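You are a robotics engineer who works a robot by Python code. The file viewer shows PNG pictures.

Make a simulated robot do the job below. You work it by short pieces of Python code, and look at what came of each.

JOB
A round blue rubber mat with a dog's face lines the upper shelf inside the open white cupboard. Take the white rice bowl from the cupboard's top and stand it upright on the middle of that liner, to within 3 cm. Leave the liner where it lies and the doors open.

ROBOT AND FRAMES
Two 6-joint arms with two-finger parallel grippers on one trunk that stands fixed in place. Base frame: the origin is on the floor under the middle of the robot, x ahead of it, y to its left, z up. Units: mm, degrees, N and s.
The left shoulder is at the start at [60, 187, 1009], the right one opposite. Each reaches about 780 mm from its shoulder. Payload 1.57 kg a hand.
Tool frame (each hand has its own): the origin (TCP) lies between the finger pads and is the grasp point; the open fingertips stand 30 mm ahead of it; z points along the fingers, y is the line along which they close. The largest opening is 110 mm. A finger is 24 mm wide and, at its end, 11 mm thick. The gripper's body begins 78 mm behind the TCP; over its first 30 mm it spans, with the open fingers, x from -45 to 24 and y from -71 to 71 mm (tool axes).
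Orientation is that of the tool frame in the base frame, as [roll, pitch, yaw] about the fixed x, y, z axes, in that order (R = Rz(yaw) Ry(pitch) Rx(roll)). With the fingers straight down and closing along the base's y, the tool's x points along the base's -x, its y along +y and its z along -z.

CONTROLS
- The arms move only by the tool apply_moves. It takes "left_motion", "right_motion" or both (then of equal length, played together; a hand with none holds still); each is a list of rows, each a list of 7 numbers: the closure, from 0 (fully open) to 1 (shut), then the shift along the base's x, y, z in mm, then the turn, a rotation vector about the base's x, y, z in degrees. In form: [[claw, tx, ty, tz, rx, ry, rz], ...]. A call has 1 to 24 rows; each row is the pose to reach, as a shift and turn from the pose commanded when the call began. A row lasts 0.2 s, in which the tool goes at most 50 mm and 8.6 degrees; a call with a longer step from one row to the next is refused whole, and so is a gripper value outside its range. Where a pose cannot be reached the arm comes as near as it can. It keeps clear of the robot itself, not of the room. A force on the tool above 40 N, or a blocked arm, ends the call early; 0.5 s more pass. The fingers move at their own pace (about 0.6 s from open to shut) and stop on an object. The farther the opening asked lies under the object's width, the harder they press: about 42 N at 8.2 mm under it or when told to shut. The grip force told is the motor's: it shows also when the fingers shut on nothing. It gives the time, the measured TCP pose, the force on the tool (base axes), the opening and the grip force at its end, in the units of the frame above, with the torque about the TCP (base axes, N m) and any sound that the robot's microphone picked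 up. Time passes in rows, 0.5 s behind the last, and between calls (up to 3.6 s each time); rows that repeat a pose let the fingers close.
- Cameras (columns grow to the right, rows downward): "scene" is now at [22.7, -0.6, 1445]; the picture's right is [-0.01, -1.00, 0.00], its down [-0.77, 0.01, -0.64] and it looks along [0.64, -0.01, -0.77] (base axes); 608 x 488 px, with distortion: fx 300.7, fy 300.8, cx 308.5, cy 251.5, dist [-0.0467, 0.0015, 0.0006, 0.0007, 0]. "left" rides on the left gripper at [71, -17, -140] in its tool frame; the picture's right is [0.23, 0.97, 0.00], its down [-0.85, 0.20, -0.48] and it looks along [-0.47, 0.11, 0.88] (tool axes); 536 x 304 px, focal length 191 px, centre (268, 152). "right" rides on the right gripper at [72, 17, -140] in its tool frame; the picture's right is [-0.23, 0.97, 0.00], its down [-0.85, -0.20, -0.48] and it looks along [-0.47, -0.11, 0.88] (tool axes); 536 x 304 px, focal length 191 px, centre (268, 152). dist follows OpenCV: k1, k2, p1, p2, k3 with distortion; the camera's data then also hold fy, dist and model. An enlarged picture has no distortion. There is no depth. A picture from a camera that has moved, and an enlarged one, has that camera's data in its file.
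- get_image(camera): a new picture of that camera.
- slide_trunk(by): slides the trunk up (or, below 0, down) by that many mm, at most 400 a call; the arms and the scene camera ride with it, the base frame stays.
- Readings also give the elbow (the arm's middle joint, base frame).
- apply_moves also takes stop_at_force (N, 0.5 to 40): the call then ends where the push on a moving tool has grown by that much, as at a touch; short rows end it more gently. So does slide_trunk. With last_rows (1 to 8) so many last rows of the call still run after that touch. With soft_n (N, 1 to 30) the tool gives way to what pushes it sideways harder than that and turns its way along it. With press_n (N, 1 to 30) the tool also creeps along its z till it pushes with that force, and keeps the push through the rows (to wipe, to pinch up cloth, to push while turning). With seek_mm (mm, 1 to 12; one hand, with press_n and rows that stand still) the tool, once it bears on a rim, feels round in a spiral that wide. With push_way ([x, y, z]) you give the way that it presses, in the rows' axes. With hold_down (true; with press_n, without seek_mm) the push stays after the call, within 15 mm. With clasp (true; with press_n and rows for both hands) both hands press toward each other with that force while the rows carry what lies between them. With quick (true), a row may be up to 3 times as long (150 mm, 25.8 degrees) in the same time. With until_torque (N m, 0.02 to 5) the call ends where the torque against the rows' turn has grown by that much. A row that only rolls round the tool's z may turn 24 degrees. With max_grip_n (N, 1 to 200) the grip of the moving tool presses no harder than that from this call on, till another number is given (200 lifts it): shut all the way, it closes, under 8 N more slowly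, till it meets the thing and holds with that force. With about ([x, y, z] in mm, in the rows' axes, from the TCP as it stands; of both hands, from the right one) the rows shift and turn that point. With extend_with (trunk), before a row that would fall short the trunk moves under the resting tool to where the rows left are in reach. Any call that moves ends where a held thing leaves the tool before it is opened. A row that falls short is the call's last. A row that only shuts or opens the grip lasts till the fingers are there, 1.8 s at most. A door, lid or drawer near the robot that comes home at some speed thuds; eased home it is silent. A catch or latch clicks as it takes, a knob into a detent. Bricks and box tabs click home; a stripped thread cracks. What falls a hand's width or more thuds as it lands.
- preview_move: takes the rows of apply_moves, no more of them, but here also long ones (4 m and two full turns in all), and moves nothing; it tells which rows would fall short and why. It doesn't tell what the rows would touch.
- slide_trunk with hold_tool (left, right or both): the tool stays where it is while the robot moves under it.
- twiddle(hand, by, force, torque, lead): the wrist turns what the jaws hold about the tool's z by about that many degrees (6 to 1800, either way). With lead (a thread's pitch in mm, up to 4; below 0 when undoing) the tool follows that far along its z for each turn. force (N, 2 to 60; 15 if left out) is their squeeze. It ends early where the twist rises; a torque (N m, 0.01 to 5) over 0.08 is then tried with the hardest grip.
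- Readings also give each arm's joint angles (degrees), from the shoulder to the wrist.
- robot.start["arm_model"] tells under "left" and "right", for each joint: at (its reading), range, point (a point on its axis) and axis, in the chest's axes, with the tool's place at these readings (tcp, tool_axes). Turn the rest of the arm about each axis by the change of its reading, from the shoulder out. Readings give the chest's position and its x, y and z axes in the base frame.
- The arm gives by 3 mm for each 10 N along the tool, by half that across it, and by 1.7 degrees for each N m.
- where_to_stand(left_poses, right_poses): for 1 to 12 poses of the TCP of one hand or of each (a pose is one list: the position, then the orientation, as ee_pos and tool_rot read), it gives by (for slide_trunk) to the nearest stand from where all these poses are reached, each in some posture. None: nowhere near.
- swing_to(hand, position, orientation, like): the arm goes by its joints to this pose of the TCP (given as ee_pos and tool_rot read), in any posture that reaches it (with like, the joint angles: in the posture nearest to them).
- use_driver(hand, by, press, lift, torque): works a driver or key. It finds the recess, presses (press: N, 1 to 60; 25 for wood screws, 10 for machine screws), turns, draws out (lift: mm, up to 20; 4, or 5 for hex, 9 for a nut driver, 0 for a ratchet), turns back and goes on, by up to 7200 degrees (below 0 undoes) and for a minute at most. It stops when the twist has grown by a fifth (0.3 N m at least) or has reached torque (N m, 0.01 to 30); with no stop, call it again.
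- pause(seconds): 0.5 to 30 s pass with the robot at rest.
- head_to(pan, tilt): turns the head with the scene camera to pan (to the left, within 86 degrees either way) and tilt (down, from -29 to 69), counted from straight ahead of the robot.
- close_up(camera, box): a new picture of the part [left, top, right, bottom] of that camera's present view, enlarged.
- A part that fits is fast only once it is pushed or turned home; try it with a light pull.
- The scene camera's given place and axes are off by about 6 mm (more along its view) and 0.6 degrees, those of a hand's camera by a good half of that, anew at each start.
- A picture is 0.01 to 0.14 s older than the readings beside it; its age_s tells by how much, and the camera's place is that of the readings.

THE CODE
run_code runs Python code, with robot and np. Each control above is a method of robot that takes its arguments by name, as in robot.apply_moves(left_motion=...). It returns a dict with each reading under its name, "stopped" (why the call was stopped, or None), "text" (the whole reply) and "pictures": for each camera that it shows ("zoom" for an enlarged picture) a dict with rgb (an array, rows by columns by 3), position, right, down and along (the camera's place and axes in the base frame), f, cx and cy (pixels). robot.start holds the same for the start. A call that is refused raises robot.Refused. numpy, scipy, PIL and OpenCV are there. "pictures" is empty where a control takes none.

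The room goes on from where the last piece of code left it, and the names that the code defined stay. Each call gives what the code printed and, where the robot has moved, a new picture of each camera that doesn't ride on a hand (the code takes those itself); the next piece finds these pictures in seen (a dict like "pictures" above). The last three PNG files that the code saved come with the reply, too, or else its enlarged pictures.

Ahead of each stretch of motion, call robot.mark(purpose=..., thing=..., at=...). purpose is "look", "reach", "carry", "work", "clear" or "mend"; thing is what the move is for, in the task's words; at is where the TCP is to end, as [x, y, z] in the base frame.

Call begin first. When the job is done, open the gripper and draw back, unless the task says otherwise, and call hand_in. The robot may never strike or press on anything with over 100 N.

Request:
begin()

```text
The code runs in /workdir/runs/start0.
t: 0.0
left_ee_pos: [417.8, 216.3, 1143.0]
left_tool_rot: [179.9, 0.0, -180.0]
left_ft_force: [-0.1, -0.2, -0.9]
left_wrist_torque: [0.0, -0.02, 0.01]
left_grip_width: 110.1
left_finger_force: 0.0
left_joint angles: [4.5, 21.6, 0.0, 46.3, 0.0, 112.0, -4.5]
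left_elbow: [195.7, 196.3, 1263.2]
right_ee_pos: [446.5, -117.6, 1093.3]
right_tool_rot: [-179.9, -0.1, -180.0]
right_ft_force: [-0.2, 0.6, 0.0]
right_wrist_torque: [-0.02, 0.03, -0.02]
right_grip_width: 110.2
right_finger_force: 0.1
right_joint angles: [-10.1, 25.1, 0.0, 53.1, 0.0, 101.7, 10.0]
right_elbow: [207.8, -159.3, 1254.5]
trunk travel left (down, up): [-537.0, 453.0]
chest position: [2.0, 0.7, 1008.1]
chest axes: [[1.0, 0.0004, -0.0013], [-0.0004, 1.0, -0.0003], [0.0013, 0.0003, 1.0]]
head pan, tilt: [-0.7, 50.0]
at 0 s; pictures: scene
```

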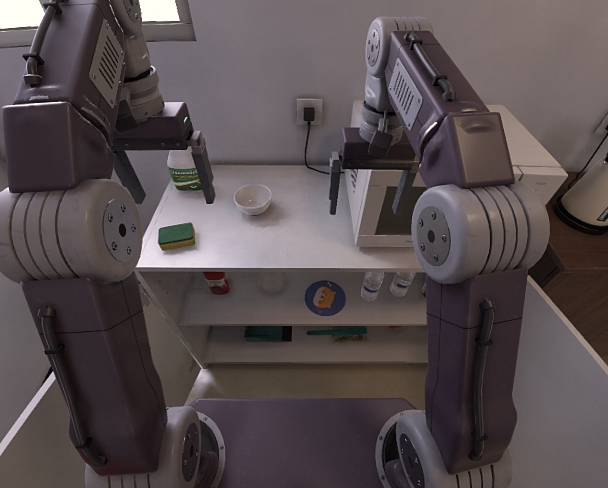

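```python
from PIL import Image
import json
print(robot.start.keys())
print(robot.start['arm_model'])
S0=robot.get_image(camera='scene')
print(S0['text'])
p=S0['pictures']['scene']; print({k:v for k,v in p.items() if k!='rgb'})
def save(p,name,scale=1):
    im=Image.fromarray(np.array(p['rgb']).astype(np.uint8))
    if scale!=1: im=im.resize((int(im.width*scale),int(im.height*scale)),Image.LANCZOS)
    im.save(name)
L0=robot.get_image(camera='left')['pictures']['left']
R0=robot.get_image(camera='right')['pictures']['right']
for q in (L0,R0): print({k:v for k,v in q.items() if k!='rgb'})
save(p,'s.png',2);save(L0,'l.png',2);save(R0,'r.png',2)
```

```text
dict_keys(['stopped', 'text', 't', 'left_ee_pos', 'left_tool_rot', 'left_ft_force', 'left_wrist_torque', 'left_grip_width', 'left_finger_force', 'left_joint angles', 'left_elbow', 'right_ee_pos', 'right_tool_rot', 'right_ft_force', 'right_wrist_torque', 'right_grip_width', 'right_finger_force', 'right_joint angles', 'right_elbow', 'trunk travel left (down, up)', 'chest position', 'chest axes', 'head pan, tilt', 'pictures', 'arm_model'])
{'left': {'at': [4.51, 21.65, 0.0, 46.32, 0.0, 112.02, -4.48], 'range': [[-129.0, 129.0], [-18.0, 155.0], [0.0, 0.0], [2.0, 147.0], [-164.0, 164.0], [-55.0, 115.0], [-172.0, 172.0]], 'point': [[58.8, 187.1, -99.5], [58.7, 187.1, 0.5], [90.1, 189.6, 80.2], [194.4, 197.8, 253.9], [256.1, 202.6, 315.1], [413.9, 215.0, 379.4], [414.0, 215.1, 309.4]], 'axis': [[-0.0013, -0.0003, 1.0], [-0.0786, 0.9969, 0.0002], [0.0, 0.0, 0.0], [-0.0786, 0.9969, 0.0002], [-0.9236, -0.0727, -0.3764], [-0.0786, 0.9969, 0.0002], [-0.0016, -0.0003, 1.0]], 'slides': [False, False, False, False, False, False, False], 'tcp': [414.3, 215.1, 136.4], 'tool_axes': [[-1.0, -0.0005, -0.0016], [-0.0005, 1.0, 0.0003], [0.0016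, 0.0003, -1.0]]}, 'right': {'at': [-10.07, 25.15, 0.0, 53.1, -0.01, 101.74, 10.04], 'range': [[-129.0, 129.0], [-18.0, 155.0], [0.0, 0.0], [2.0, 147.0], [-164.0, 164.0], [-55.0, 115.0], [-172.0, 172.0]], 'point': [[58.8, -187.6, -99.6], [58.7, -187.6, 0.4], [94.4, -181.3, 78.0], [207.7, -161.2, 245.0], [278.4, -148.6, 294.2], [443.1, -119.4, 329.2], [443.2, -119.4, 259.2]], 'axis': [[0.0013, 0.0003, -1.0], [-0.1748, 0.9846, 0.0], [0.0, 0.0, 0.0], [-0.1748, 0.9846, 0.0], [0.9637, 0.1711, 0.205], [-0.1748, 0.9846, -0.0001], [0.0015, 0.0001, -1.0]], 'slides': [False, False, False, False, False, False, False], 'tcp': [443.5, -119.4, 86.2], 'tool_axes': [[-1.0, -0.0004, -0.0015], [-0.0004, 1.0, 0.0001], [0.0015, 0.0001, -1.0]]}}
taken
{'position': array([ 2.270e+01, -6.000e-01,  1.445e+03]), 'right': array([-1.170e-02, -9.999e-01,  3.000e-04]), 'down': array([-0.7664,  0.0088, -0.6423]), 'along': array([ 0.6423, -0.0078, -0.7664]), 'f': 300.7, 'cx': 308.5, 'cy': 251.5, 'fy': 300.8, 'dist': array([-0.0467,  0.0015,  0.0006,  0.0007,  0.    ]), 'model': 'radial', 'age_s': 0.04}
{'position': array([ 345.8,  198.8, 1282.6]), 'right': array([-2.292e-01,  9.734e-01, -9.000e-04]), 'down': array([0.8546, 0.2017, 0.4784]), 'along': array([ 0.4658,  0.1089, -0.8782]), 'f': 191.3, 'cx': 268.0, 'cy': 152.0, 'age_s': 0.025}
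{'position': array([ 375.2, -101.8, 1232.5]), 'right': array([ 0.227 ,  0.9739, -0.0017]), 'down': array([ 0.8557, -0.1986,  0.4779]), 'along': array([ 0.465 , -0.11  , -0.8784]), 'f': 191.3, 'cx': 268.0, 'cy': 152.0, 'age_s': 0.015}
at 0 s; pictures: s.png, l.png, r.png
```

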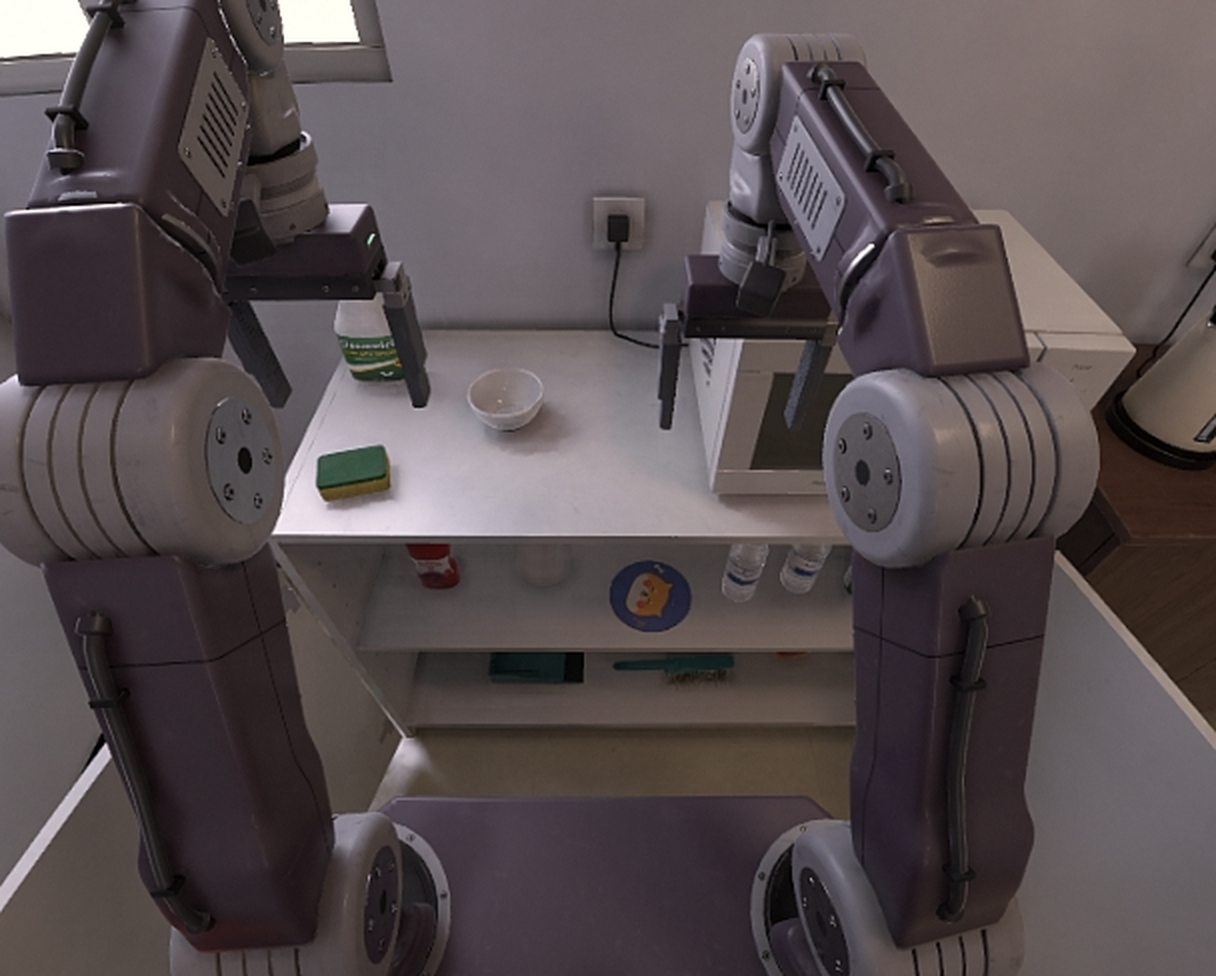

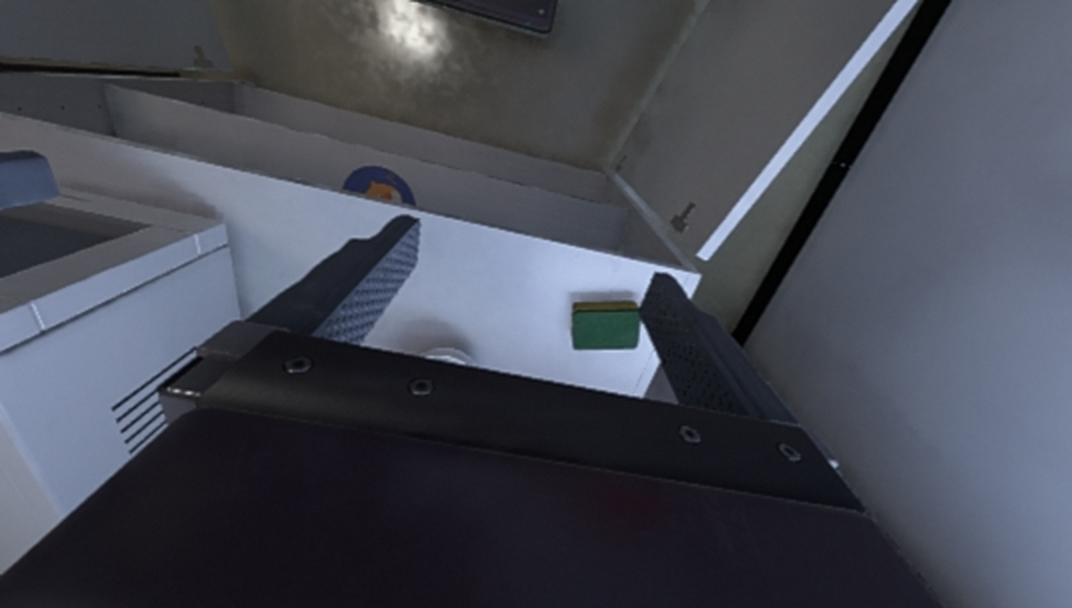

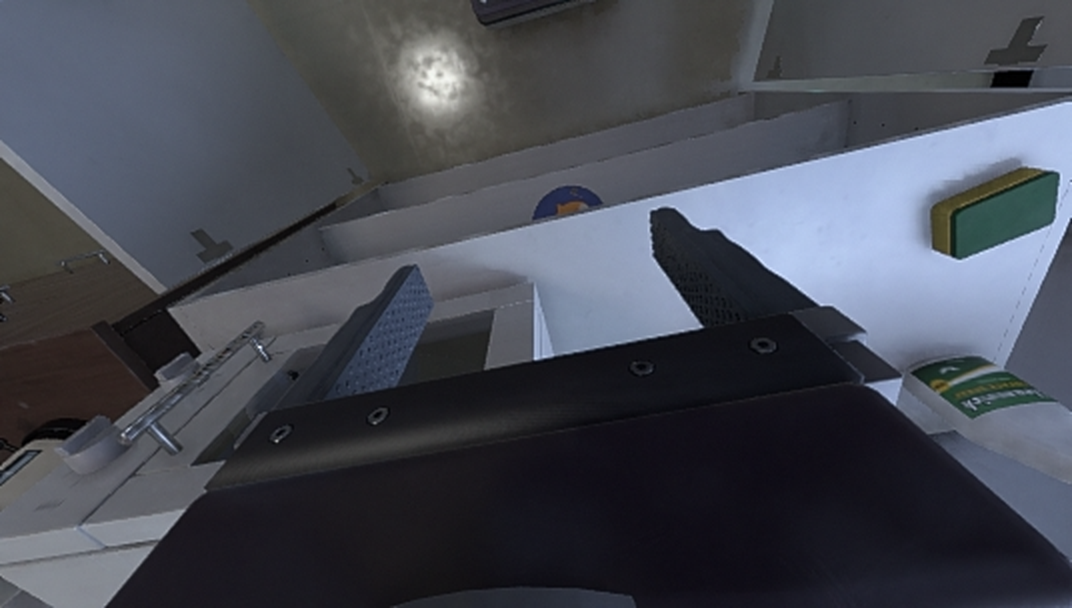

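```python
import cv2
def ray(p,u,v):
    if 'dist' in p and p.get('dist') is not None and np.any(np.array(p['dist'])!=0):
        K=np.array([[p['f'],0,p['cx']],[0,p.get('fy',p['f']),p['cy']],[0,0,1]])
        x,y=cv2.undistortPoints(np.array([[[u,v]]],float),K,np.array(p['dist'],float))[0,0]
    else:
        x=(u-p['cx'])/p['f'];y=(v-p['cy'])/p.get('fy',p['f'])
    d=np.array(p['along'])+x*np.array(p['right'])+y*np.array(p['down'])
    return np.array(p['position'],float),d/np.linalg.norm(d)
def onz(p,u,v,z):
    o,d=ray(p,u,v);return o+d*(z-o[2])/d[2]
def onx(p,u,v,x):
    o,d=ray(p,u,v);return o+d*(x-o[0])/d[0]
def tri(*obs):
    A=np.zeros((3,3));b=np.zeros(3);rs=[]
    for p,u,v in obs:
        o,d=ray(p,u,v);M=np.eye(3)-np.outer(d,d);A+=M;b+=M@o;rs.append((o,M))
    X=np.linalg.solve(A,b)
    return X.round(1),[round(float(np.linalg.norm(M@(X-o))),1) for o,M in rs]
def proj(p,X):
    X=np.atleast_2d(np.array(X,float))-np.array(p['position'])
    x=X@np.array(p['right'])/(X@np.array(p['along']));y=X@np.array(p['down'])/(X@np.array(p['along']))
    if p.get('dist') is not None:
        k1,k2,p1,p2,k3=p['dist'];r2=x*x+y*y;k=1+k1*r2+k2*r2*r2+k3*r2**3
        x,y=x*k+2*p1*x*y+p2*(r2+2*x*x),y*k+p1*(r2+2*y*y)+2*p2*x*y
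    return np.c_[p['f']*x+p['cx'],p.get('fy',p['f'])*y+p['cy']]
def zoom(cam,box,name=None):
    r=robot.close_up(camera=cam,box=box);q=r['pictures']['zoom']
    if name: save(q,name)
    return q
S0p=p
Zb=zoom('scene',[215,165,295,230],'zb.png')
Zs=zoom('scene',[125,210,245,380],'zs.png')
Zm=zoom('scene',[250,250,420,380],'zm.png')
for q in (Zb,Zs,Zm): print(q['rgb'].shape,{k:v for k,v in q.items() if k!='rgb'})
```

```text
(486, 608, 3) {'position': array([ 2.270e+01, -6.000e-01,  1.445e+03]), 'right': array([-1.170e-02, -9.999e-01,  3.000e-04]), 'down': array([-0.7664,  0.0088, -0.6423]), 'along': array([ 0.6423, -0.0078, -0.7664]), 'f': 2221.2, 'cx': 702.5, 'cy': 644.8, 'age_s': 0.04}
(486, 608, 3) {'position': array([ 2.270e+01, -6.000e-01,  1.445e+03]), 'right': array([-1.170e-02, -9.999e-01,  3.000e-04]), 'down': array([-0.7664,  0.0088, -0.6423]), 'along': array([ 0.6423, -0.0078, -0.7664]), 'f': 839.0, 'cx': 656.1, 'cy': 118.1, 'age_s': 0.04}
(486, 608, 3) {'position': array([ 2.270e+01, -6.000e-01,  1.445e+03]), 'right': array([-1.170e-02, -9.999e-01,  3.000e-04]), 'down': array([-0.7664,  0.0088, -0.6423]), 'along': array([ 0.6423, -0.0078, -0.7664]), 'f': 1062.2, 'cx': 208.8, 'cy': 15.9, 'age_s': 0.04}
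at 0 s; pictures: zb.png, zs.png, zm.png
```

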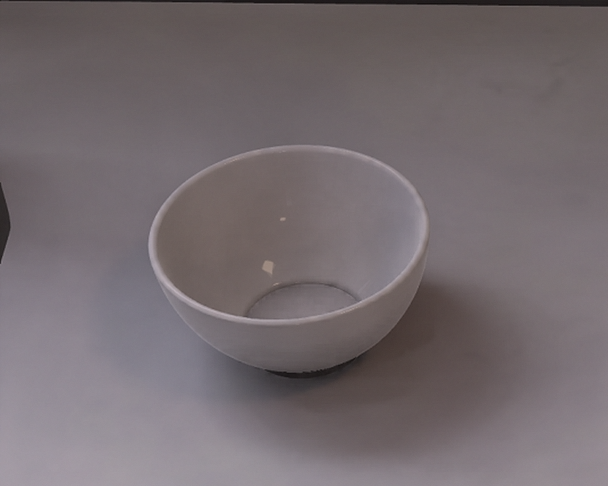

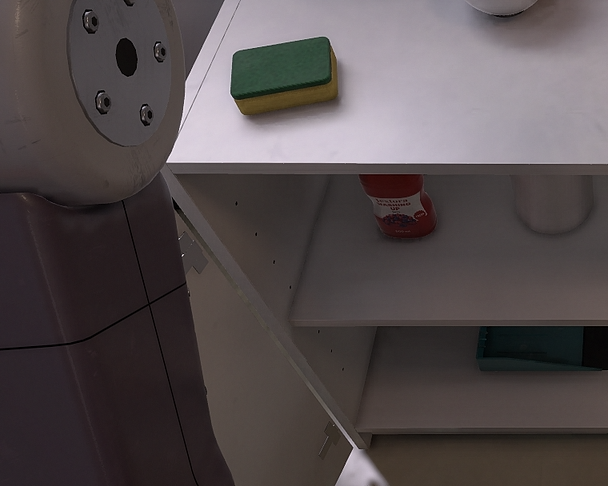

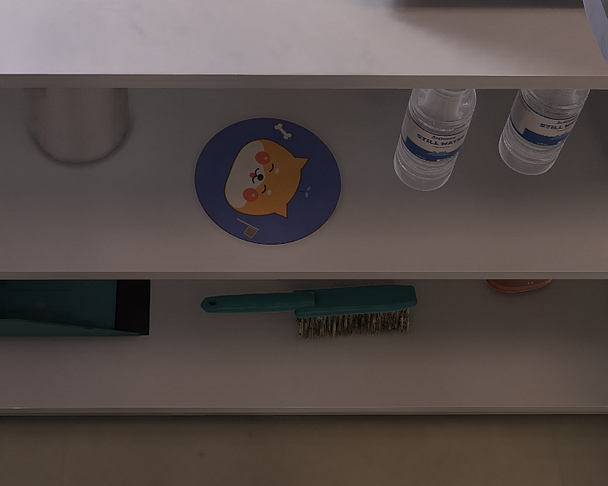

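```python
ZLm=zoom('left',[160,70,220,115],'a.png')
ZRm=zoom('right',[255,80,315,120],'b.png')
ZLs=zoom('left',[270,70,380,190],'c.png')
for q in (ZLm,ZRm,ZLs): print(q['rgb'].shape,{k:v for k,v in q.items() if k!='rgb'})
```

```text
(304, 536, 3) {'position': array([ 345.8,  198.8, 1282.6]), 'right': array([-2.292e-01,  9.734e-01, -9.000e-04]), 'down': array([0.8546, 0.2017, 0.4784]), 'along': array([ 0.4658,  0.1089, -0.8782]), 'f': 1292.0, 'cx': 794.9, 'cy': 554.0, 'age_s': 0.025}
(304, 536, 3) {'position': array([ 375.2, -101.8, 1232.5]), 'right': array([ 0.227 ,  0.9739, -0.0017]), 'down': array([ 0.8557, -0.1986,  0.4779]), 'along': array([ 0.465 , -0.11  , -0.8784]), 'f': 1453.5, 'cx': 138.8, 'cy': 547.2, 'age_s': 0.015}
(304, 536, 3) {'position': array([ 345.8,  198.8, 1282.6]), 'right': array([-2.292e-01,  9.734e-01, -9.000e-04]), 'down': array([0.8546, 0.2017, 0.4784]), 'along': array([ 0.4658,  0.1089, -0.8782]), 'f': 484.5, 'cx': 123.6, 'cy': 207.7, 'age_s': 0.025}
at 0 s; pictures: a.png, b.png, c.png
```

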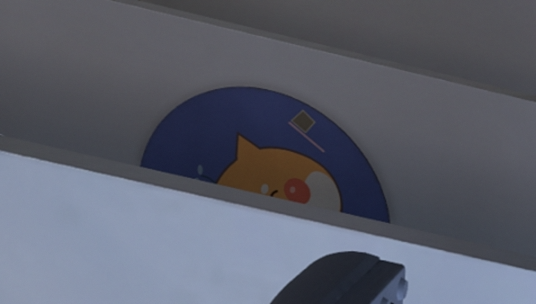

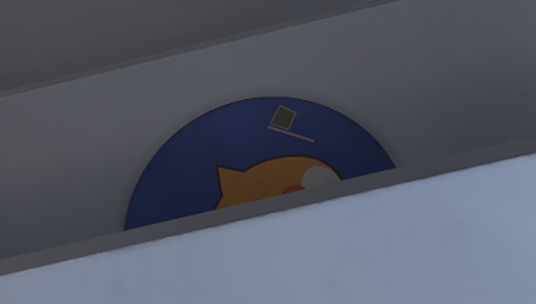

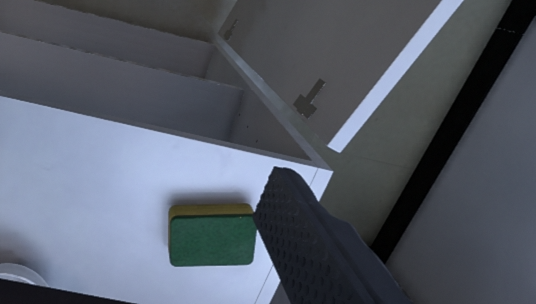

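```python
ZRs=zoom('right',[400,30,536,140],'a.png')
Zm2=zoom('scene',[295,272,355,325],'b.png')
ZLb=zoom('left',[190,150,260,200],'c.png')
for q in (ZRs,Zm2,ZLb): print(q['rgb'].shape,{k:v for k,v in q.items() if k!='rgb'})
```

```text
(304, 536, 3) {'position': array([ 375.2, -101.8, 1232.5]), 'right': array([ 0.227 ,  0.9739, -0.0017]), 'down': array([ 0.8557, -0.1986,  0.4779]), 'along': array([ 0.465 , -0.11  , -0.8784]), 'f': 528.6, 'cx': -204.7, 'cy': 337.2, 'age_s': 0.015}
(486, 608, 3) {'position': array([ 2.270e+01, -6.000e-01,  1.445e+03]), 'right': array([-1.170e-02, -9.999e-01,  3.000e-04]), 'down': array([-0.7664,  0.0088, -0.6423]), 'along': array([ 0.6423, -0.0078, -0.7664]), 'f': 2752.4, 'cx': 152.6, 'cy': -188.1, 'age_s': 0.04}
(304, 536, 3) {'position': array([ 345.8,  198.8, 1282.6]), 'right': array([-2.292e-01,  9.734e-01, -9.000e-04]), 'down': array([0.8546, 0.2017, 0.4784]), 'along': array([ 0.4658,  0.1089, -0.8782]), 'f': 1162.8, 'cx': 529.4, 'cy': 12.2, 'age_s': 0.025}
at 0 s; pictures: a.png, b.png, c.png
```

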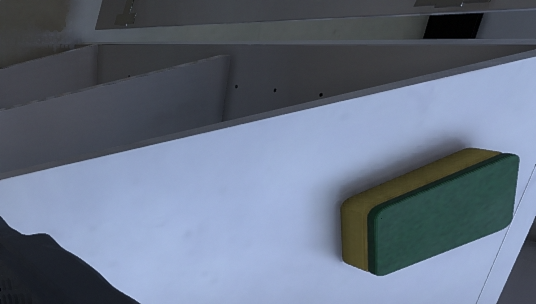

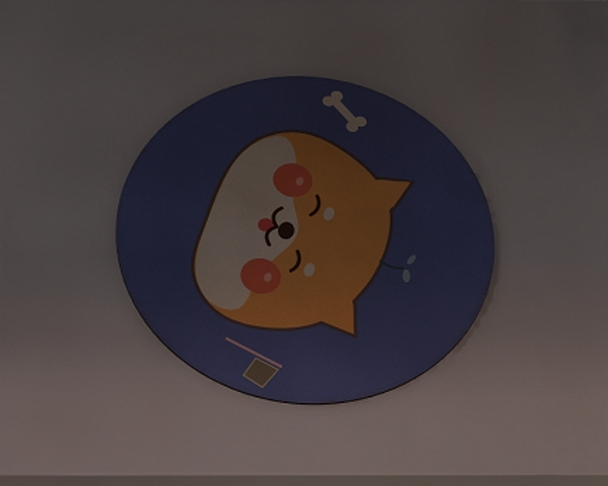

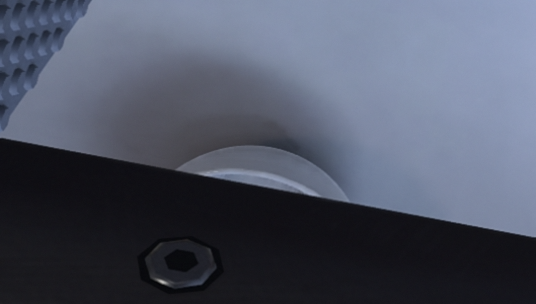

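```python
print('flag',tri((Zm2,261,372),(ZLm,302.5,122),(ZRm,284,118)), tri((ZLm,302.5,122),(ZRm,284,118)))
print('ear',tri((Zm2,355,335),(ZLm,238.5,133),(ZRm,218,165.5)), tri((ZLm,238.5,133),(ZRm,218,165.5)))
print('shelf corner',tri((Zs,291,321),(ZLs,243,89),(ZRs,229,56)))
print('top corner',tri((Zs,167,163),(ZLs,334,170)))
print('sponge top front right',tri((Zs,330,82),(ZLs,171,217),(ZRs,370,209)))
print('sponge top back right',tri((Zs,327,38),(ZLs,171,265),(ZRs,379,275)))
print('sponge top front left',tri((Zs,232,95),(ZLs,255,215),(ZRs,518,155)))
print('sponge top back left',tri((Zs,233,52),(ZLs,253,263),(ZRs,511,224)))
# lines: top front edge (upper), lower; shelf front edge
def plane(p,a,b):
    o,d1=ray(p,*a);o,d2=ray(p,*b);n=np.cross(d1,d2);n/=np.linalg.norm(n);return n,n@o
def line_at_y(pls,y):
    A=np.array([[n[0],n[2]] for n,c in pls]);b=np.array([c-n[1]*y for n,c in pls])
    s=np.linalg.lstsq(A,b,rcond=None)[0];return s.round(1),(A@s-b).round(1)
top=[plane(Zm,(0,74),(590,75.5)),plane(ZLm,(0,151),(536,271)),plane(ZRm,(0,276),(536,153))]
topl=[plane(Zm,(0,87),(590,89)),plane(ZLm,(0,134),(389,223)),plane(ZRm,(0,259),(536,137))]
sh=[plane(Zm,(0,271.5),(608,272)),plane(ZLm,(120,1),(536,103)),plane(ZRm,(0,98),(400,0))]
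for y in (-200,0,200): print(y,line_at_y(top,y),line_at_y(topl,y),line_at_y(sh,y))
```

```text
flag (array([555.4, -59.7, 461.1]), [9.3, 2.9, 7.7]) (array([558.5, -66.3, 447.8]), [2.4, 2.4])
ear (array([571.3, -98. , 461.4]), [9.2, 2.4, 7.8]) (array([ 575.2, -105.4,  446.2]), [2.0, 2.0])
shelf corner (array([512. , 449.2, 458.2]), [9.5, 2.4, 7.2])
top corner (array([498.8, 455.5, 817.8]), [4.7, 4.7])
sponge top front right (array([584.9, 309.9, 828.1]), [6.7, 2.6, 5.8])
sponge top back right (array([642.2, 325.7, 833.4]), [5.9, 2.6, 5.0])
sponge top front left (array([560.7, 395.1, 835.7]), [7.8, 3.3, 4.8])
sponge top back left (array([620. , 414.8, 833.3]), [7.5, 2.0, 6.0])
-200 (array([504.8, 797.2]), array([-0.2, -2.1,  1.9])) (array([503.5, 781.8]), array([-0.2, -1.6,  1.5])) (array([511.9, 456.2]), array([-0.2, -1.5,  1.4]))
0 (array([502. , 804.9]), array([-0.2, -1.8,  1.7])) (array([501.6, 788.5]), array([-0.1, -1.5,  1.3])) (array([510.4, 464.3]), array([-0.2, -2.1,  1.9]))
200 (array([499.1, 812.6]), array([-0.2, -1.6,  1.5])) (array([499.8, 795.3]), array([-0.1, -1.3,  1.2])) (array([508.9, 472.5]), array([-0.3, -2.8,  2.5]))
at 0 s; pictures: none, as the robot has not moved
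```

```python
from scipy.optimize import least_squares
from scipy.spatial.transform import Rotation as Rot
def adj(p,e):
    q=dict(p);M=np.c_[p['right'],p['down'],p['along']]
    M2=M@Rot.from_rotvec(np.radians(e[3:6])).as_matrix()
    q['position']=np.array(p['position'])+M@e[:3];q['right'],q['down'],q['along']=M2.T
    return q
pts={'flag':[(0,Zm2,261,372),(1,ZLm,302.5,122),(2,ZRm,284,118)],
'ear':[(0,Zm2,355,335),(1,ZLm,238.5,133),(2,ZRm,218,165.5)],
'shc':[(0,Zs,291,321),(1,ZLs,243,89),(2,ZRs,229,56)],
'topc':[(0,Zs,167,163),(1,ZLs,334,170)],
's1':[(0,Zs,330,82),(1,ZLs,171,217),(2,ZRs,370,209)],
's2':[(0,Zs,327,38),(1,ZLs,171,265),(2,ZRs,379,275)],
's3':[(0,Zs,232,95),(1,ZLs,255,215),(2,ZRs,518,155)],
's4':[(0,Zs,233,52),(1,ZLs,253,263),(2,ZRs,511,224)],
'h1':[(0,Zs,236.5,204),(2,ZRs,321,95)],
'h2':[(0,Zs,256,234),(2,ZRs,275,90.5)],
'h3':[(0,Zs,274,262),(2,ZRs,236,87)],
}
del pts['topc']
lines={'top':[(0,Zm,0,74),(0,Zm,590,75.5),(0,Zs,200,163),(1,ZLm,0,151),(1,ZLm,536,271),(1,ZLs,334,170),(2,ZRm,0,276),(2,ZRm,536,153),(2,ZRs,536,56),(2,ZRs,0,181)],
'topl':[(0,Zm,0,87),(0,Zm,590,89),(1,ZLm,0,134),(1,ZLm,389,223),(2,ZRm,0,259),(2,ZRm,536,137)],
'sh':[(0,Zm,0,271.5),(0,Zm,608,272),(0,Zs,291,321),(1,ZLm,120,1),(1,ZLm,536,103),(2,ZRm,0,98),(2,ZRm,400,0)]}
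names=list(pts)
x0=np.r_[np.zeros(18),np.concatenate([tri(*[o[1:] for o in pts[n]])[0] for n in names]),502,805,502,788,510,460,0]
def res(x):
    E=x[:18].reshape(3,6);P=x[18:18+3*len(names)].reshape(-1,3);Ln=x[-7:-1].reshape(3,2);yaw=x[-1]
    r=list(E[0]/[4,4,6,.4,.4,.4])+list(E[1]/[2,2,3,.22,.22,.22])+list(E[2]/[2,2,3,.22,.22,.22])
    for n,X in zip(names,P):
        for c,p,u,v in pts[n]:
            r+=list((proj(adj(p,E[c]),X)[0]-[u,v])/(2.5 if n[0]=='s' else 1))
    for (n,ob),(lx,lz) in zip(lines.items(),Ln):
        for c,p,u,v in ob:
            a,b=proj(adj(p,E[c]),[[lx+100*yaw,-100,lz],[lx-100*yaw,100,lz]]);d=(b-a)/np.linalg.norm(b-a)
            r.append(d[0]*(v-a[1])-d[1]*(u-a[0]))
    r+=[(P[0,2]-Ln[2,1]-2)/1,(P[1,2]-P[0,2])/.3,(P[2,2]-Ln[2,1])/1,(Ln[0,0]-Ln[1,0])/.3]
    return np.array(r)
sol=least_squares(res,x0);x=sol.x;E=x[:18].reshape(3,6)
cov=np.linalg.inv(sol.jac.T@sol.jac);sd=np.sqrt(np.diag(cov))
np.set_printoptions(suppress=True,precision=2,linewidth=150)
print(sol.cost,E);print(dict(zip(names,x[18:-7].reshape(-1,3).round(1).tolist())));print(x[-7:],sd[-7:])
ztop=x[-6];zsh=x[-2]
def circ(P):
    P=np.array(P)[:,:2];A=np.c_[2*P,np.ones(len(P))];s=np.linalg.lstsq(A,(P**2).sum(1),rcond=None)[0]
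    R=np.sqrt(s[2]+s[0]**2+s[1]**2);return s[:2],R,np.linalg.norm(P-s[:2],axis=1)-R
q=adj(Zm2,E[0])
matpx=[(116,238),(495,245),(298,76),(315,404),(170,345),(455,345),(165,125),(430,122)]
print('liner',circ([onz(q,u,v,zsh+2) for u,v in matpx]))
q=adj(Zb,E[0])
rimpx=[(149,245),(429,222),(300,145),(275,325)]
for h in (45,55,65): print(h,circ([onz(q,u,v,ztop+h) for u,v in rimpx]))
im=Image.fromarray(Zb['rgb']).crop((130,125,450,395)).resize((1280,1080),Image.BICUBIC)
a=np.array(im).astype(float);a=np.clip((a-50)*2.2,0,255);Image.fromarray(a.astype(np.uint8)).save('a.png')
```

```text
392.9741515290711 [[ -7.16  -1.16  16.79  -0.94   0.56  -1.02]
 [  2.07  -1.4    7.68  -0.07   0.79   0.21]
 [ -4.09   1.95 -10.17  -0.23   0.61   0.51]]
{'flag': [569.0, -59.3, 408.6], 'ear': [586.2, -99.5, 408.6], 'shc': [520.9, 477.4, 407.6], 's1': [581.1, 313.9, 828.5], 's2': [637.2, 328.9, 835.2], 's3': [553.8, 393.9, 842.8], 's4': [611.2, 412.2, 841.2], 'h1': [559.7, 465.0, 608.1], 'h2': [558.8, 464.5, 545.5], 'h3': [558.3, 464.7, 480.9]}
[513.09 771.11 512.92 753.06 522.76 407.16   0.  ] [ 3.11  7.04  3.11  7.29  3.98 13.04  0.  ]
liner (array([634.05, -80.98]), np.float64(80.12798193087923), array([ 0.84,  0.55, -0.38,  0.05, -0.81, -0.11,  0.06, -0.22]))
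45 (array([755.23, 164.4 ]), np.float64(57.55399782675186), array([ 0.53,  0.51, -0.51, -0.53]))
55 (array([743.54, 161.84]), np.float64(56.62085047752172), array([ 0.52,  0.5 , -0.5 , -0.53]))
65 (array([731.86, 159.28]), np.float64(55.68770312830384), array([ 0.51,  0.49, -0.49, -0.52]))
at 0 s; pictures: a.png
```

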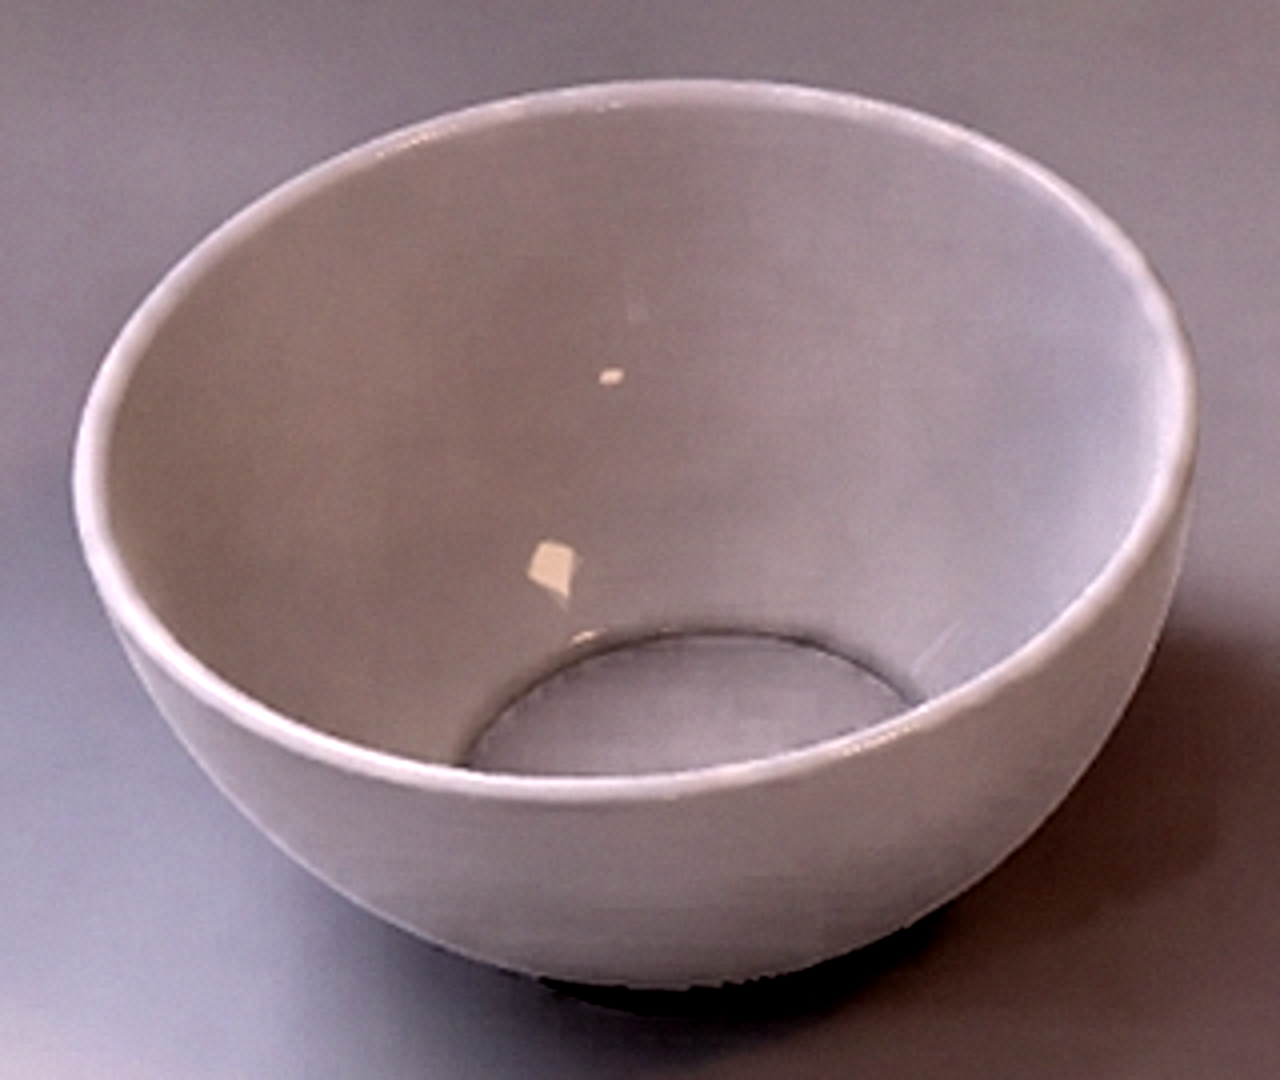

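```python
def report(x):
    r=res(x);i=18
    print('prior',r[:18].round(1))
    for n in names:
        k=2*len(pts[n]);print(n,r[i:i+k].round(1));i+=k
    for n,ob in lines.items():
        print(n,r[i:i+len(ob)].round(1));i+=len(ob)
    print(r[i:].round(1))
report(x)
for n in names: print(n,tri(*[o[1:] for o in pts[n]]))
```

```text
prior [-1.8 -0.3  2.8 -2.3  1.4 -2.5  1.  -0.7  2.6 -0.3  3.6  0.9 -2.   1.  -3.4 -1.1  2.8  2.3]
flag [-1.6 -1.3  0.9 -0.2 -3.3 -0.9]
ear [-0.2 -1.2 -0.1  0.8 -0.9 -2. ]
shc [-5.  -0.4  0.3  0.3 -5.3  0.2]
s1 [-2.9 -5.  -0.3 -0.9 -2.6 -2.8]
s2 [-3.  -5.9 -0.5 -0.6 -2.7 -3.7]
s3 [-3.1 -6.  -0.6 -0.2 -2.8 -3.8]
s4 [-3.3 -6.1 -1.1 -0.5 -2.5 -3.8]
h1 [4.7 7.4 5.7 5.7]
h2 [4.4 6.3 5.4 4.9]
h3 [3.8 5.  4.8 4. ]
top [-1.3  1.7 -2.2  0.8  0.  -0.8 -1.7  0.8  2.1  1.6]
topl [-0.5  1.9 -0.7  0.1 -2.4  1.7]
sh [-0.2  1.9 -2.  -0.5  1.  -0.6  0.2]
[-0.5 -0.2  0.5  0.6]
flag (array([555.4, -59.7, 461.1]), [9.3, 2.9, 7.7])
ear (array([571.3, -98. , 461.4]), [9.2, 2.4, 7.8])
shc (array([512. , 449.2, 458.2]), [9.5, 2.4, 7.2])
s1 (array([584.9, 309.9, 828.1]), [6.7, 2.6, 5.8])
s2 (array([642.2, 325.7, 833.4]), [5.9, 2.6, 5.0])
s3 (array([560.7, 395.1, 835.7]), [7.8, 3.3, 4.8])
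s4 (array([620. , 414.8, 833.3]), [7.5, 2.0, 6.0])
h1 (array([556. , 453.3, 629.7]), [28.6, 28.6])
h2 (array([554.3, 451.6, 570. ]), [28.5, 28.5])
h3 (array([553.4, 451.3, 507.9]), [28.1, 28.1])
at 0 s; pictures: none, as the robot has not moved
```

```python
print(tri((Zs,236.5,204),(ZRs,275,90.5)),tri((Zs,256,234),(ZRs,321,95)))
pts['h1']=[(0,Zs,256,234),(2,ZRs,321,95)]
pts['h2']=[(0,Zs,274,262),(2,ZRs,275,90.5)]
pts['h3']=[(0,Zs,290.5,287),(2,ZRs,236,87)]
x0=np.r_[np.zeros(18),np.concatenate([tri(*[o[1:] for o in pts[n]])[0] for n in names]),502,805,502,788,510,460,0]
sol=least_squares(res,x0);x=sol.x;E=x[:18].reshape(3,6);report(x)
cov=np.linalg.inv(sol.jac.T@sol.jac);sd=np.sqrt(np.diag(cov))
print(sol.cost,E);print(dict(zip(names,x[18:-7].reshape(-1,3).round(1).tolist())));print(x[-7:],sd[-7:])
ztop=x[-6];zsh=x[-2]
q=adj(Zm2,E[0])
print('liner',circ([onz(q,u,v,zsh+2) for u,v in matpx]))
q=adj(Zb,E[0])
cv=lambda L:[(130+(u+.5)/4-.5,125+(v+.5)/4-.5) for u,v in L]
rimpx=cv([(73,480),(1198,400),(690,79),(590,800),(300,181),(1000,142),(130,332),(1140,255),(300,752),(900,742),(1100,615),(130,625)])
for h in (45,55,65): print(h,circ([onz(q,u,v,ztop+h) for u,v in rimpx]))
```

```text
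(array([546.9, 432.1, 626.7]), [48.1, 48.1]) (array([554.5, 459.6, 593.8]), [8.4, 8.4])
prior [ 0.6 -0.1 -0.3 -0.4  1.1 -1.7  0.1 -0.5 -0.   0.1 -0.   0.3  0.4  0.4  0.1 -0.2  0.4  0.8]
flag [ 0.1 -0.2  0.3 -0.5 -0.   0.2]
ear [ 0.   0.4 -0.3  0.4  0.2  0.1]
shc [-0.5 -0.1 -0.3  0.3 -0.4 -0.2]
s1 [ 0.  -0.1  0.1 -0.4  0.   0.3]
s2 [-0.2 -0.4  0.1 -0.4 -0.1  0. ]
s3 [ 0.3 -0.1  0.2  0.6 -0.1 -0.4]
s4 [-0.1  0.2 -0.2 -0.1  0.1  0.2]
h1 [0. 0. 0. 0.]
h2 [-0. -0. -0. -0.]
h3 [0.1 0.1 0.1 0.1]
top [-0.2 -0.3  0.1  1.  -0.  -1.  -0.2 -0.1 -0.9  0.9]
topl [ 0.5 -0.2 -0.6  0.  -0.8  1. ]
sh [ 0.4 -0.3 -0.6 -1.1  1.   0.5 -0.1]
[0.1 0.  0.  0.1]
9.229092347245883 [[ 2.57 -0.35 -1.94 -0.14  0.43 -0.67]
 [ 0.13 -0.94 -0.02  0.03 -0.    0.08]
 [ 0.89  0.75  0.35 -0.05  0.09  0.17]]
{'flag': [557.5, -64.3, 452.5], 'ear': [573.9, -103.1, 452.5], 'shc': [513.0, 448.3, 450.4], 's1': [584.6, 307.7, 826.3], 's2': [641.3, 323.1, 832.4], 's3': [561.0, 393.6, 833.2], 's4': [619.7, 412.6, 831.2], 'h1': [551.7, 451.3, 596.3], 'h2': [551.2, 451.5, 532.6], 'h3': [551.1, 451.4, 468.9]}
[504.07 798.87 504.04 781.28 513.49 450.37  -0.  ] [ 2.93  6.55  2.94  6.78  3.72 11.9   0.  ]
liner (array([622.43, -85.13]), np.float64(78.737083279716), array([ 0.5 ,  0.21, -0.03,  0.42, -0.88, -0.05,  0.12, -0.31]))
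45 (array([747.98, 155.08]), np.float64(57.773846750629005), array([ 0.54, -0.01,  0.4 , -0.32, -0.39,  0.31, -0.51, -0.39,  0.28,  0.05,  0.06, -0.03]))
55 (array([735.93, 152.46]), np.float64(56.815489742311605), array([ 0.53, -0.01,  0.4 , -0.31, -0.38,  0.31, -0.5 , -0.38,  0.28,  0.05,  0.06, -0.03]))
65 (array([723.89, 149.83]), np.float64(55.85713273399639), array([ 0.52, -0.01,  0.39, -0.31, -0.38,  0.3 , -0.49, -0.38,  0.27,  0.05,  0.06, -0.03]))
at 0 s; pictures: none, as the robot has not moved
```

```python
q=adj(Zb,E[0])
zr=ztop+58
c,R,_=circ([onz(q,u,v,zr) for u,v in rimpx]);print(c,R)
inner=cv([(462,765),(520,690),(600,645),(700,631),(800,640),(880,672),(920,703)])
foot=cv([(540,985),(600,1008),(680,1016),(780,1005),(880,968),(945,912)])
for d in (44,48,52,56,60,64):
    print(d,np.array([np.linalg.norm(onz(q,u,v,zr-d)[:2]-c) for u,v in inner]),np.array([np.linalg.norm(onz(q,u,v,zr-d)[:2]-c) for u,v in foot]))
sil=cv([(120,625),(160,700),(220,780),(300,855),(400,922),(500,968),(600,986),(700,987),(800,970),(900,932),(1000,866),(1080,782),(1140,690),(1175,590),(1190,500)])
for d in range(0,60,4):
    rr=np.array([np.linalg.norm(onz(q,u,v,zr-d)[:2]-c) for u,v in sil]);print(d,rr.min().round(1),rr.argmin())
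# neighbours
qs=adj(S0p,E[0]);qm=adj(Zm,E[0])
print('bottle base',onz(qm,422,170,zsh+5),onz(qm,394,165,zsh+10),'jar',onz(qm,80,125,zsh),onz(qm,130,125,zsh))
print('microwave front left foot',onz(qs,357,247,ztop+10),'detergent',onz(qs,188,186,ztop))
print('microwave',tri((adj(L0,E[1]),112,111.5),(adj(R0,E[2]),266,141),(qs,357,246)))
print('doors',onz(qs,0,445,ztop),onz(qs,52,374,ztop),onz(qs,528,277,ztop),onz(qs,607,367,ztop))
```

```text
[732.32 151.67] 56.52798263981511
44 [24.39 21.97 20.9  19.54 20.35 22.47 24.4 ] [37.64 39.42 40.26 40.55 39.87 37.52]
48 [25.55 25.25 25.33 24.21 24.2  24.78 25.53] [34.03 35.4  35.97 36.24 35.92 34.21]
52 [27.45 28.91 29.84 28.9  28.3  27.68 27.41] [30.62 31.48 31.71 31.95 32.07 31.18]
56 [29.95 32.84 34.41 33.6  32.57 31.02 29.89] [27.5  27.68 27.47 27.66 28.37 28.51]
60 [32.9  36.94 39.02 38.3  36.93 34.65 32.83] [24.75 24.08 23.26 23.4  24.88 26.32]
64 [36.21 41.16 43.64 43.   41.37 38.51 36.12] [22.54 20.76 19.11 19.17 21.7  24.71]
0 57.3 0
4 56.2 0
8 55.3 14
12 54.7 1
16 53.7 1
20 52.1 2
24 50.6 3
28 48.2 3
32 46.1 4
36 43.2 4
40 40.3 6
44 36.1 7
48 31.7 7
52 27.4 7
56 23.1 7
bottle base [ 630.96 -253.14  455.37] [ 634.17 -222.25  460.37] jar [692.43 122.87 450.37] [692.51  66.78 450.37]
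microwave front left foot [ 570.52 -152.17  808.87] detergent [854.08 396.88 798.87]
microwave (array([ 570.1, -151. ,  812.3]), [0.8, 1.3, 1.1])
doors [ 82.05 574.32 798.87] [218.59 536.77 798.87] [ 474.32 -611.44  798.87] [ 226.94 -684.37  798.87]
at 0 s; pictures: none, as the robot has not moved
```

```python
ZF=zoom('left',[130,100,230,180],None)
ZF2=zoom('scene',[105,140,165,210],None)
ZW=zoom('scene',[335,5,500,180],'c.png')
def bright(p,name,g=0.5,s=2):
    a=(255*(np.array(p['rgb'])/255.)**g).astype(np.uint8);Image.fromarray(a).resize((a.shape[1]*s,a.shape[0]*s),Image.BICUBIC).save(name)
def Rof(rpy): return Rot.from_euler('xyz',rpy,degrees=True).as_matrix()
P0=np.array(robot.start['left_ee_pos']);Rl0=Rof(robot.start['left_tool_rot'])
def overlay(p,polys,name,g=0.6,s=2,e=None):
    a=(255*(np.array(p['rgb'])/255.)**g).astype(np.uint8);a=cv2.resize(a,None,fx=s,fy=s,interpolation=cv2.INTER_CUBIC)
    q=p if e is None else adj(p,e)
    for P in polys:
        uv=(proj(q,P)+.5)*s-.5
        cv2.polylines(a,[np.round(uv*16).astype(np.int32)],False,(255,40,40),1,cv2.LINE_AA,4)
    Image.fromarray(a).save(name)
pad=lambda y:np.array([[-12,y,-30],[-12,y,30],[12,y,30],[12,y,-30]])@Rl0.T+P0
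overlay(ZF,[pad(55),pad(-55)],'a.png',e=E[1]);overlay(ZF2,[pad(55),pad(-55)],'b.png',e=E[0])
```

```text
at 0 s; pictures: c.png, a.png, b.png
```

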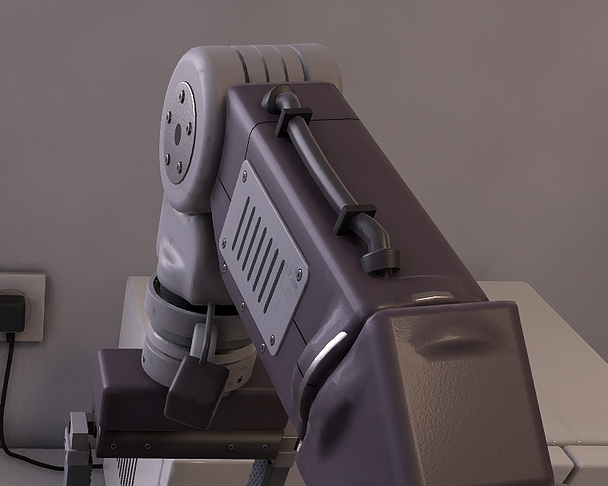

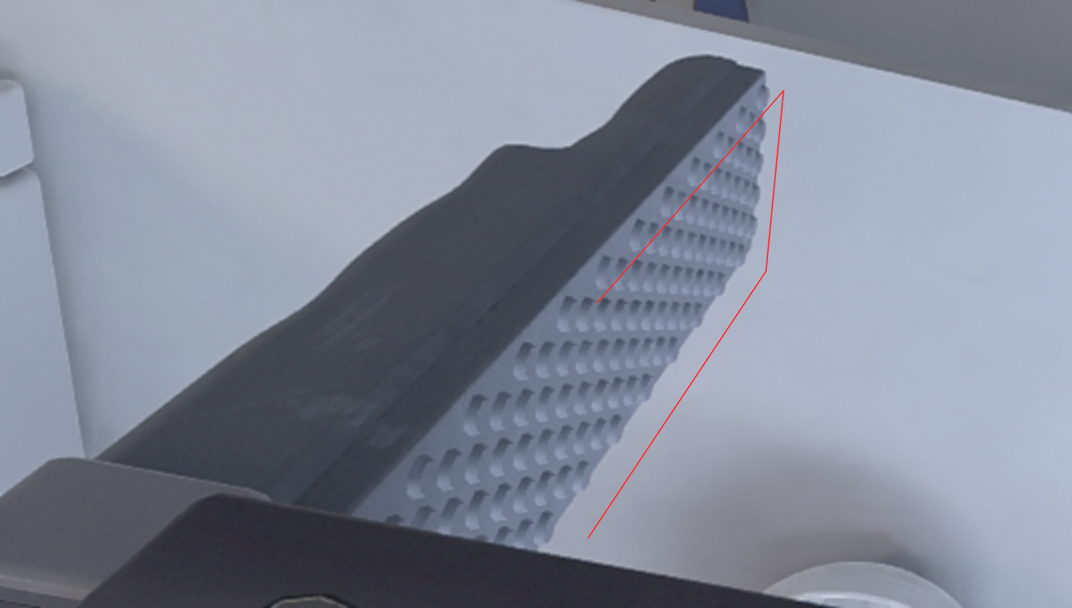

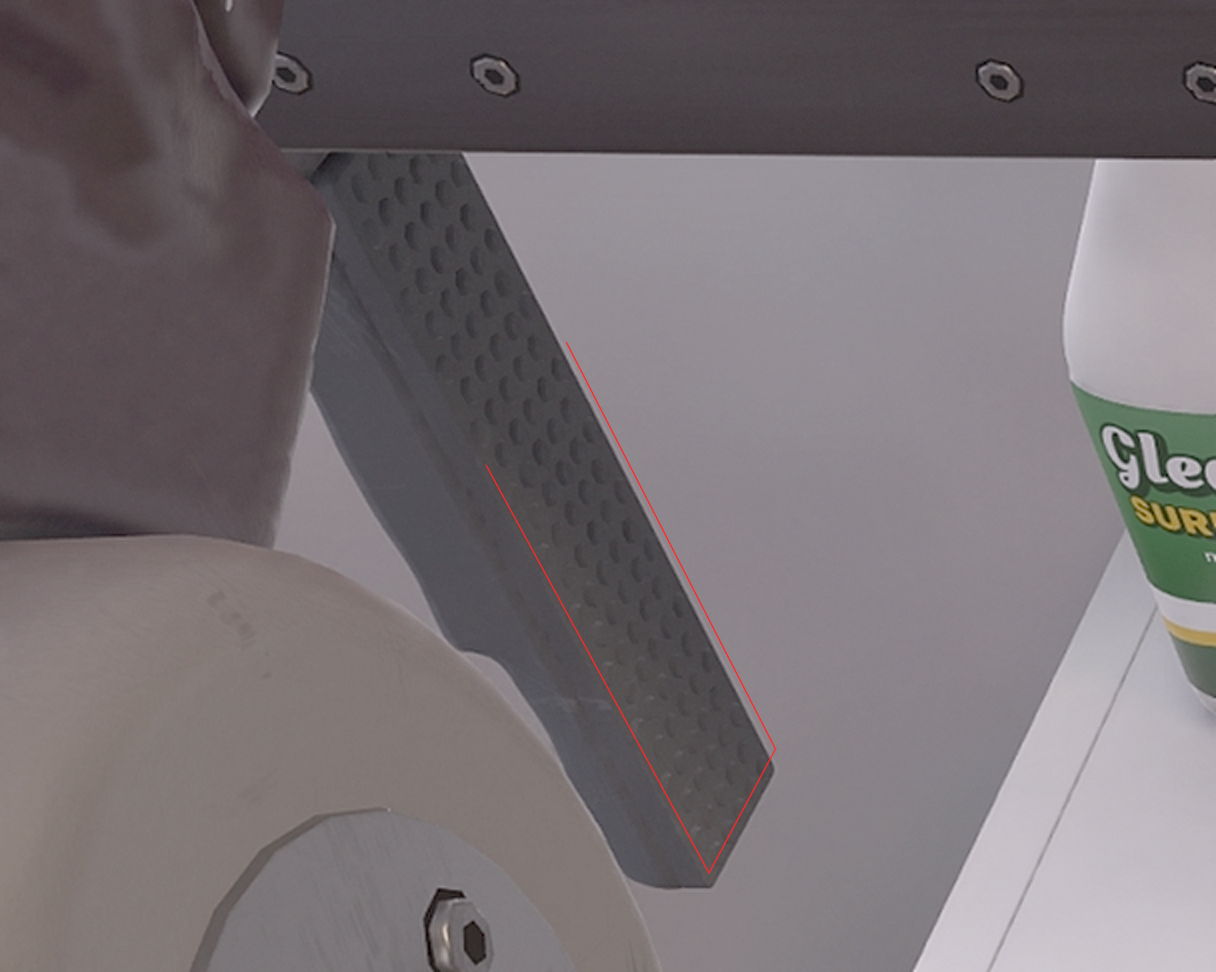

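```python
dd=np.array([0,8,12,16,20,24,28,32,36,40,44,48]);ro=np.array([56.3,55.3,54.6,53.5,52.1,50.5,48.3,46.0,43.2,40.1,36.1,31.7])
pc=np.polyfit(dd,ro,4);rout=lambda d:np.polyval(pc,d);slope=lambda d:np.arctan(-np.polyval(np.polyder(pc),d))
rin=lambda d:rout(d)-3.3/np.cos(slope(d))
print(np.degrees(slope(dd)).round(1))
def toolR(al,be):
    # bowl frame: u=+y, t=+x
    al,be=np.radians([al,be]);u=np.array([0,1.,0]);t=np.array([1.,0,0]);Z=np.array([0,0,1.])
    n=u*np.cos(al)-Z*np.sin(al);w=-u*np.sin(al)-Z*np.cos(al);z=w*np.cos(be)+t*np.sin(be)
    return np.c_[np.cross(n,z),n,z]
def grasp(al,be):
    Rt=toolR(al,be);X,Y,Zt=Rt.T
    def cps(p):
        a=p+30*Zt+12*X;b=p+30*Zt-12*X;c=a+Zt*(-2-a[2])/Zt[2];return a,b,c
    f=lambda p:[np.hypot(*k[:2])-rin(-k[2]) for k in cps(p)]
    s=least_squares(f,[0,45,-10]);p=s.x
    ds=np.linspace(0,45,200);sup=rout(ds)*Y[1]-ds*Y[2];w=sup.max()-p@Y;d=ds[sup.argmax()]
    oc=np.array([0,rout(d),-d])
    return p+Y*w/2,w,[((k-p)@Rt)[[0,2]].round(1) for k in cps(p)],((oc-p)@Rt)[[0,2]].round(1),cps(p)[0][2].round(1),s.cost
for be in (35,42):
  for al in (12,14,16,18,20): print(be,al,grasp(al,be))
```

```text
[ 2.6 10.  13.5 17.1 20.8 24.6 28.6 32.8 37.1 41.5 45.8 50. ]
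35 12 (array([-7.05, 52.43, -2.41]), np.float64(8.198167595404016), [array([12., 30.]), array([-12.,  30.]), array([12. , -7.9])], array([-1.7,  9.8]), np.float64(-32.3), np.float64(4.543838814073028e-28))
35 14 (array([-5.85, 51.21, -6.48]), np.float64(9.164811744558662), [array([12., 30.]), array([-12.,  30.]), array([ 12. , -12.6])], array([-1.9,  7.5]), np.float64(-35.9), np.float64(4.9409176406119615e-20))
35 16 (array([ -4.72,  49.72, -10.48]), np.float64(10.261106894186128), [array([12., 30.]), array([-12.,  30.]), array([ 12. , -17.4])], array([-2.2,  5.1]), np.float64(-39.3), np.float64(9.592548607487504e-28))
35 18 (array([ -3.66,  47.9 , -14.49]), np.float64(11.525524006904043), [array([12., 30.]), array([-12.,  30.]), array([ 12. , -22.1])], array([-2.6,  2.7]), np.float64(-42.6), np.float64(7.573064690121713e-29))
35 20 (array([ -2.7 ,  45.68, -18.59]), np.float64(13.024216664235098), [array([12., 30.]), array([-12.,  30.]), array([ 12. , -27.1])], array([-3.2,  0.2]), np.float64(-45.9), np.float64(3.0216780549075307e-24))
42 12 (array([-5.76, 50.83, -6.11]), np.float64(9.797373892086505), [array([12., 30.]), array([-12.,  30.]), array([ 12. , -15.1])], array([-2.2,  6.2]), np.float64(-34.8), np.float64(5.51522826395638e-20))
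42 14 (array([ -4.26,  49.33, -10.08]), np.float64(11.082973537639681), [array([12., 30.]), array([-12.,  30.]), array([ 12. , -20.1])], array([-2.5,  3.6]), np.float64(-38.2), np.float64(1.5146129380243427e-28))
42 16 (array([ -2.83,  47.54, -13.98]), np.float64(12.53384685362201), [array([12., 30.]), array([-12.,  30.]), array([ 12. , -25.2])], array([-2.8,  1.1]), np.float64(-41.4), np.float64(5.048709793414476e-29))
42 18 (array([ -1.5 ,  45.4 , -17.87]), np.float64(14.201608797423766), [array([12., 30.]), array([-12.,  30.]), array([ 12. , -30.2])], array([-3.3, -1.4]), np.float64(-44.5), np.float64(1.262177448353619e-28))
42 20 (array([ -0.28,  42.83, -21.83]), np.float64(16.162678783533337), [array([12., 30.]), array([-12.,  30.]), array([ 12. , -35.2])], array([-4. , -4.1]), np.float64(-47.6), np.float64(1.136767304792469e-19))
at 0 s; pictures: none, as the robot has not moved
```

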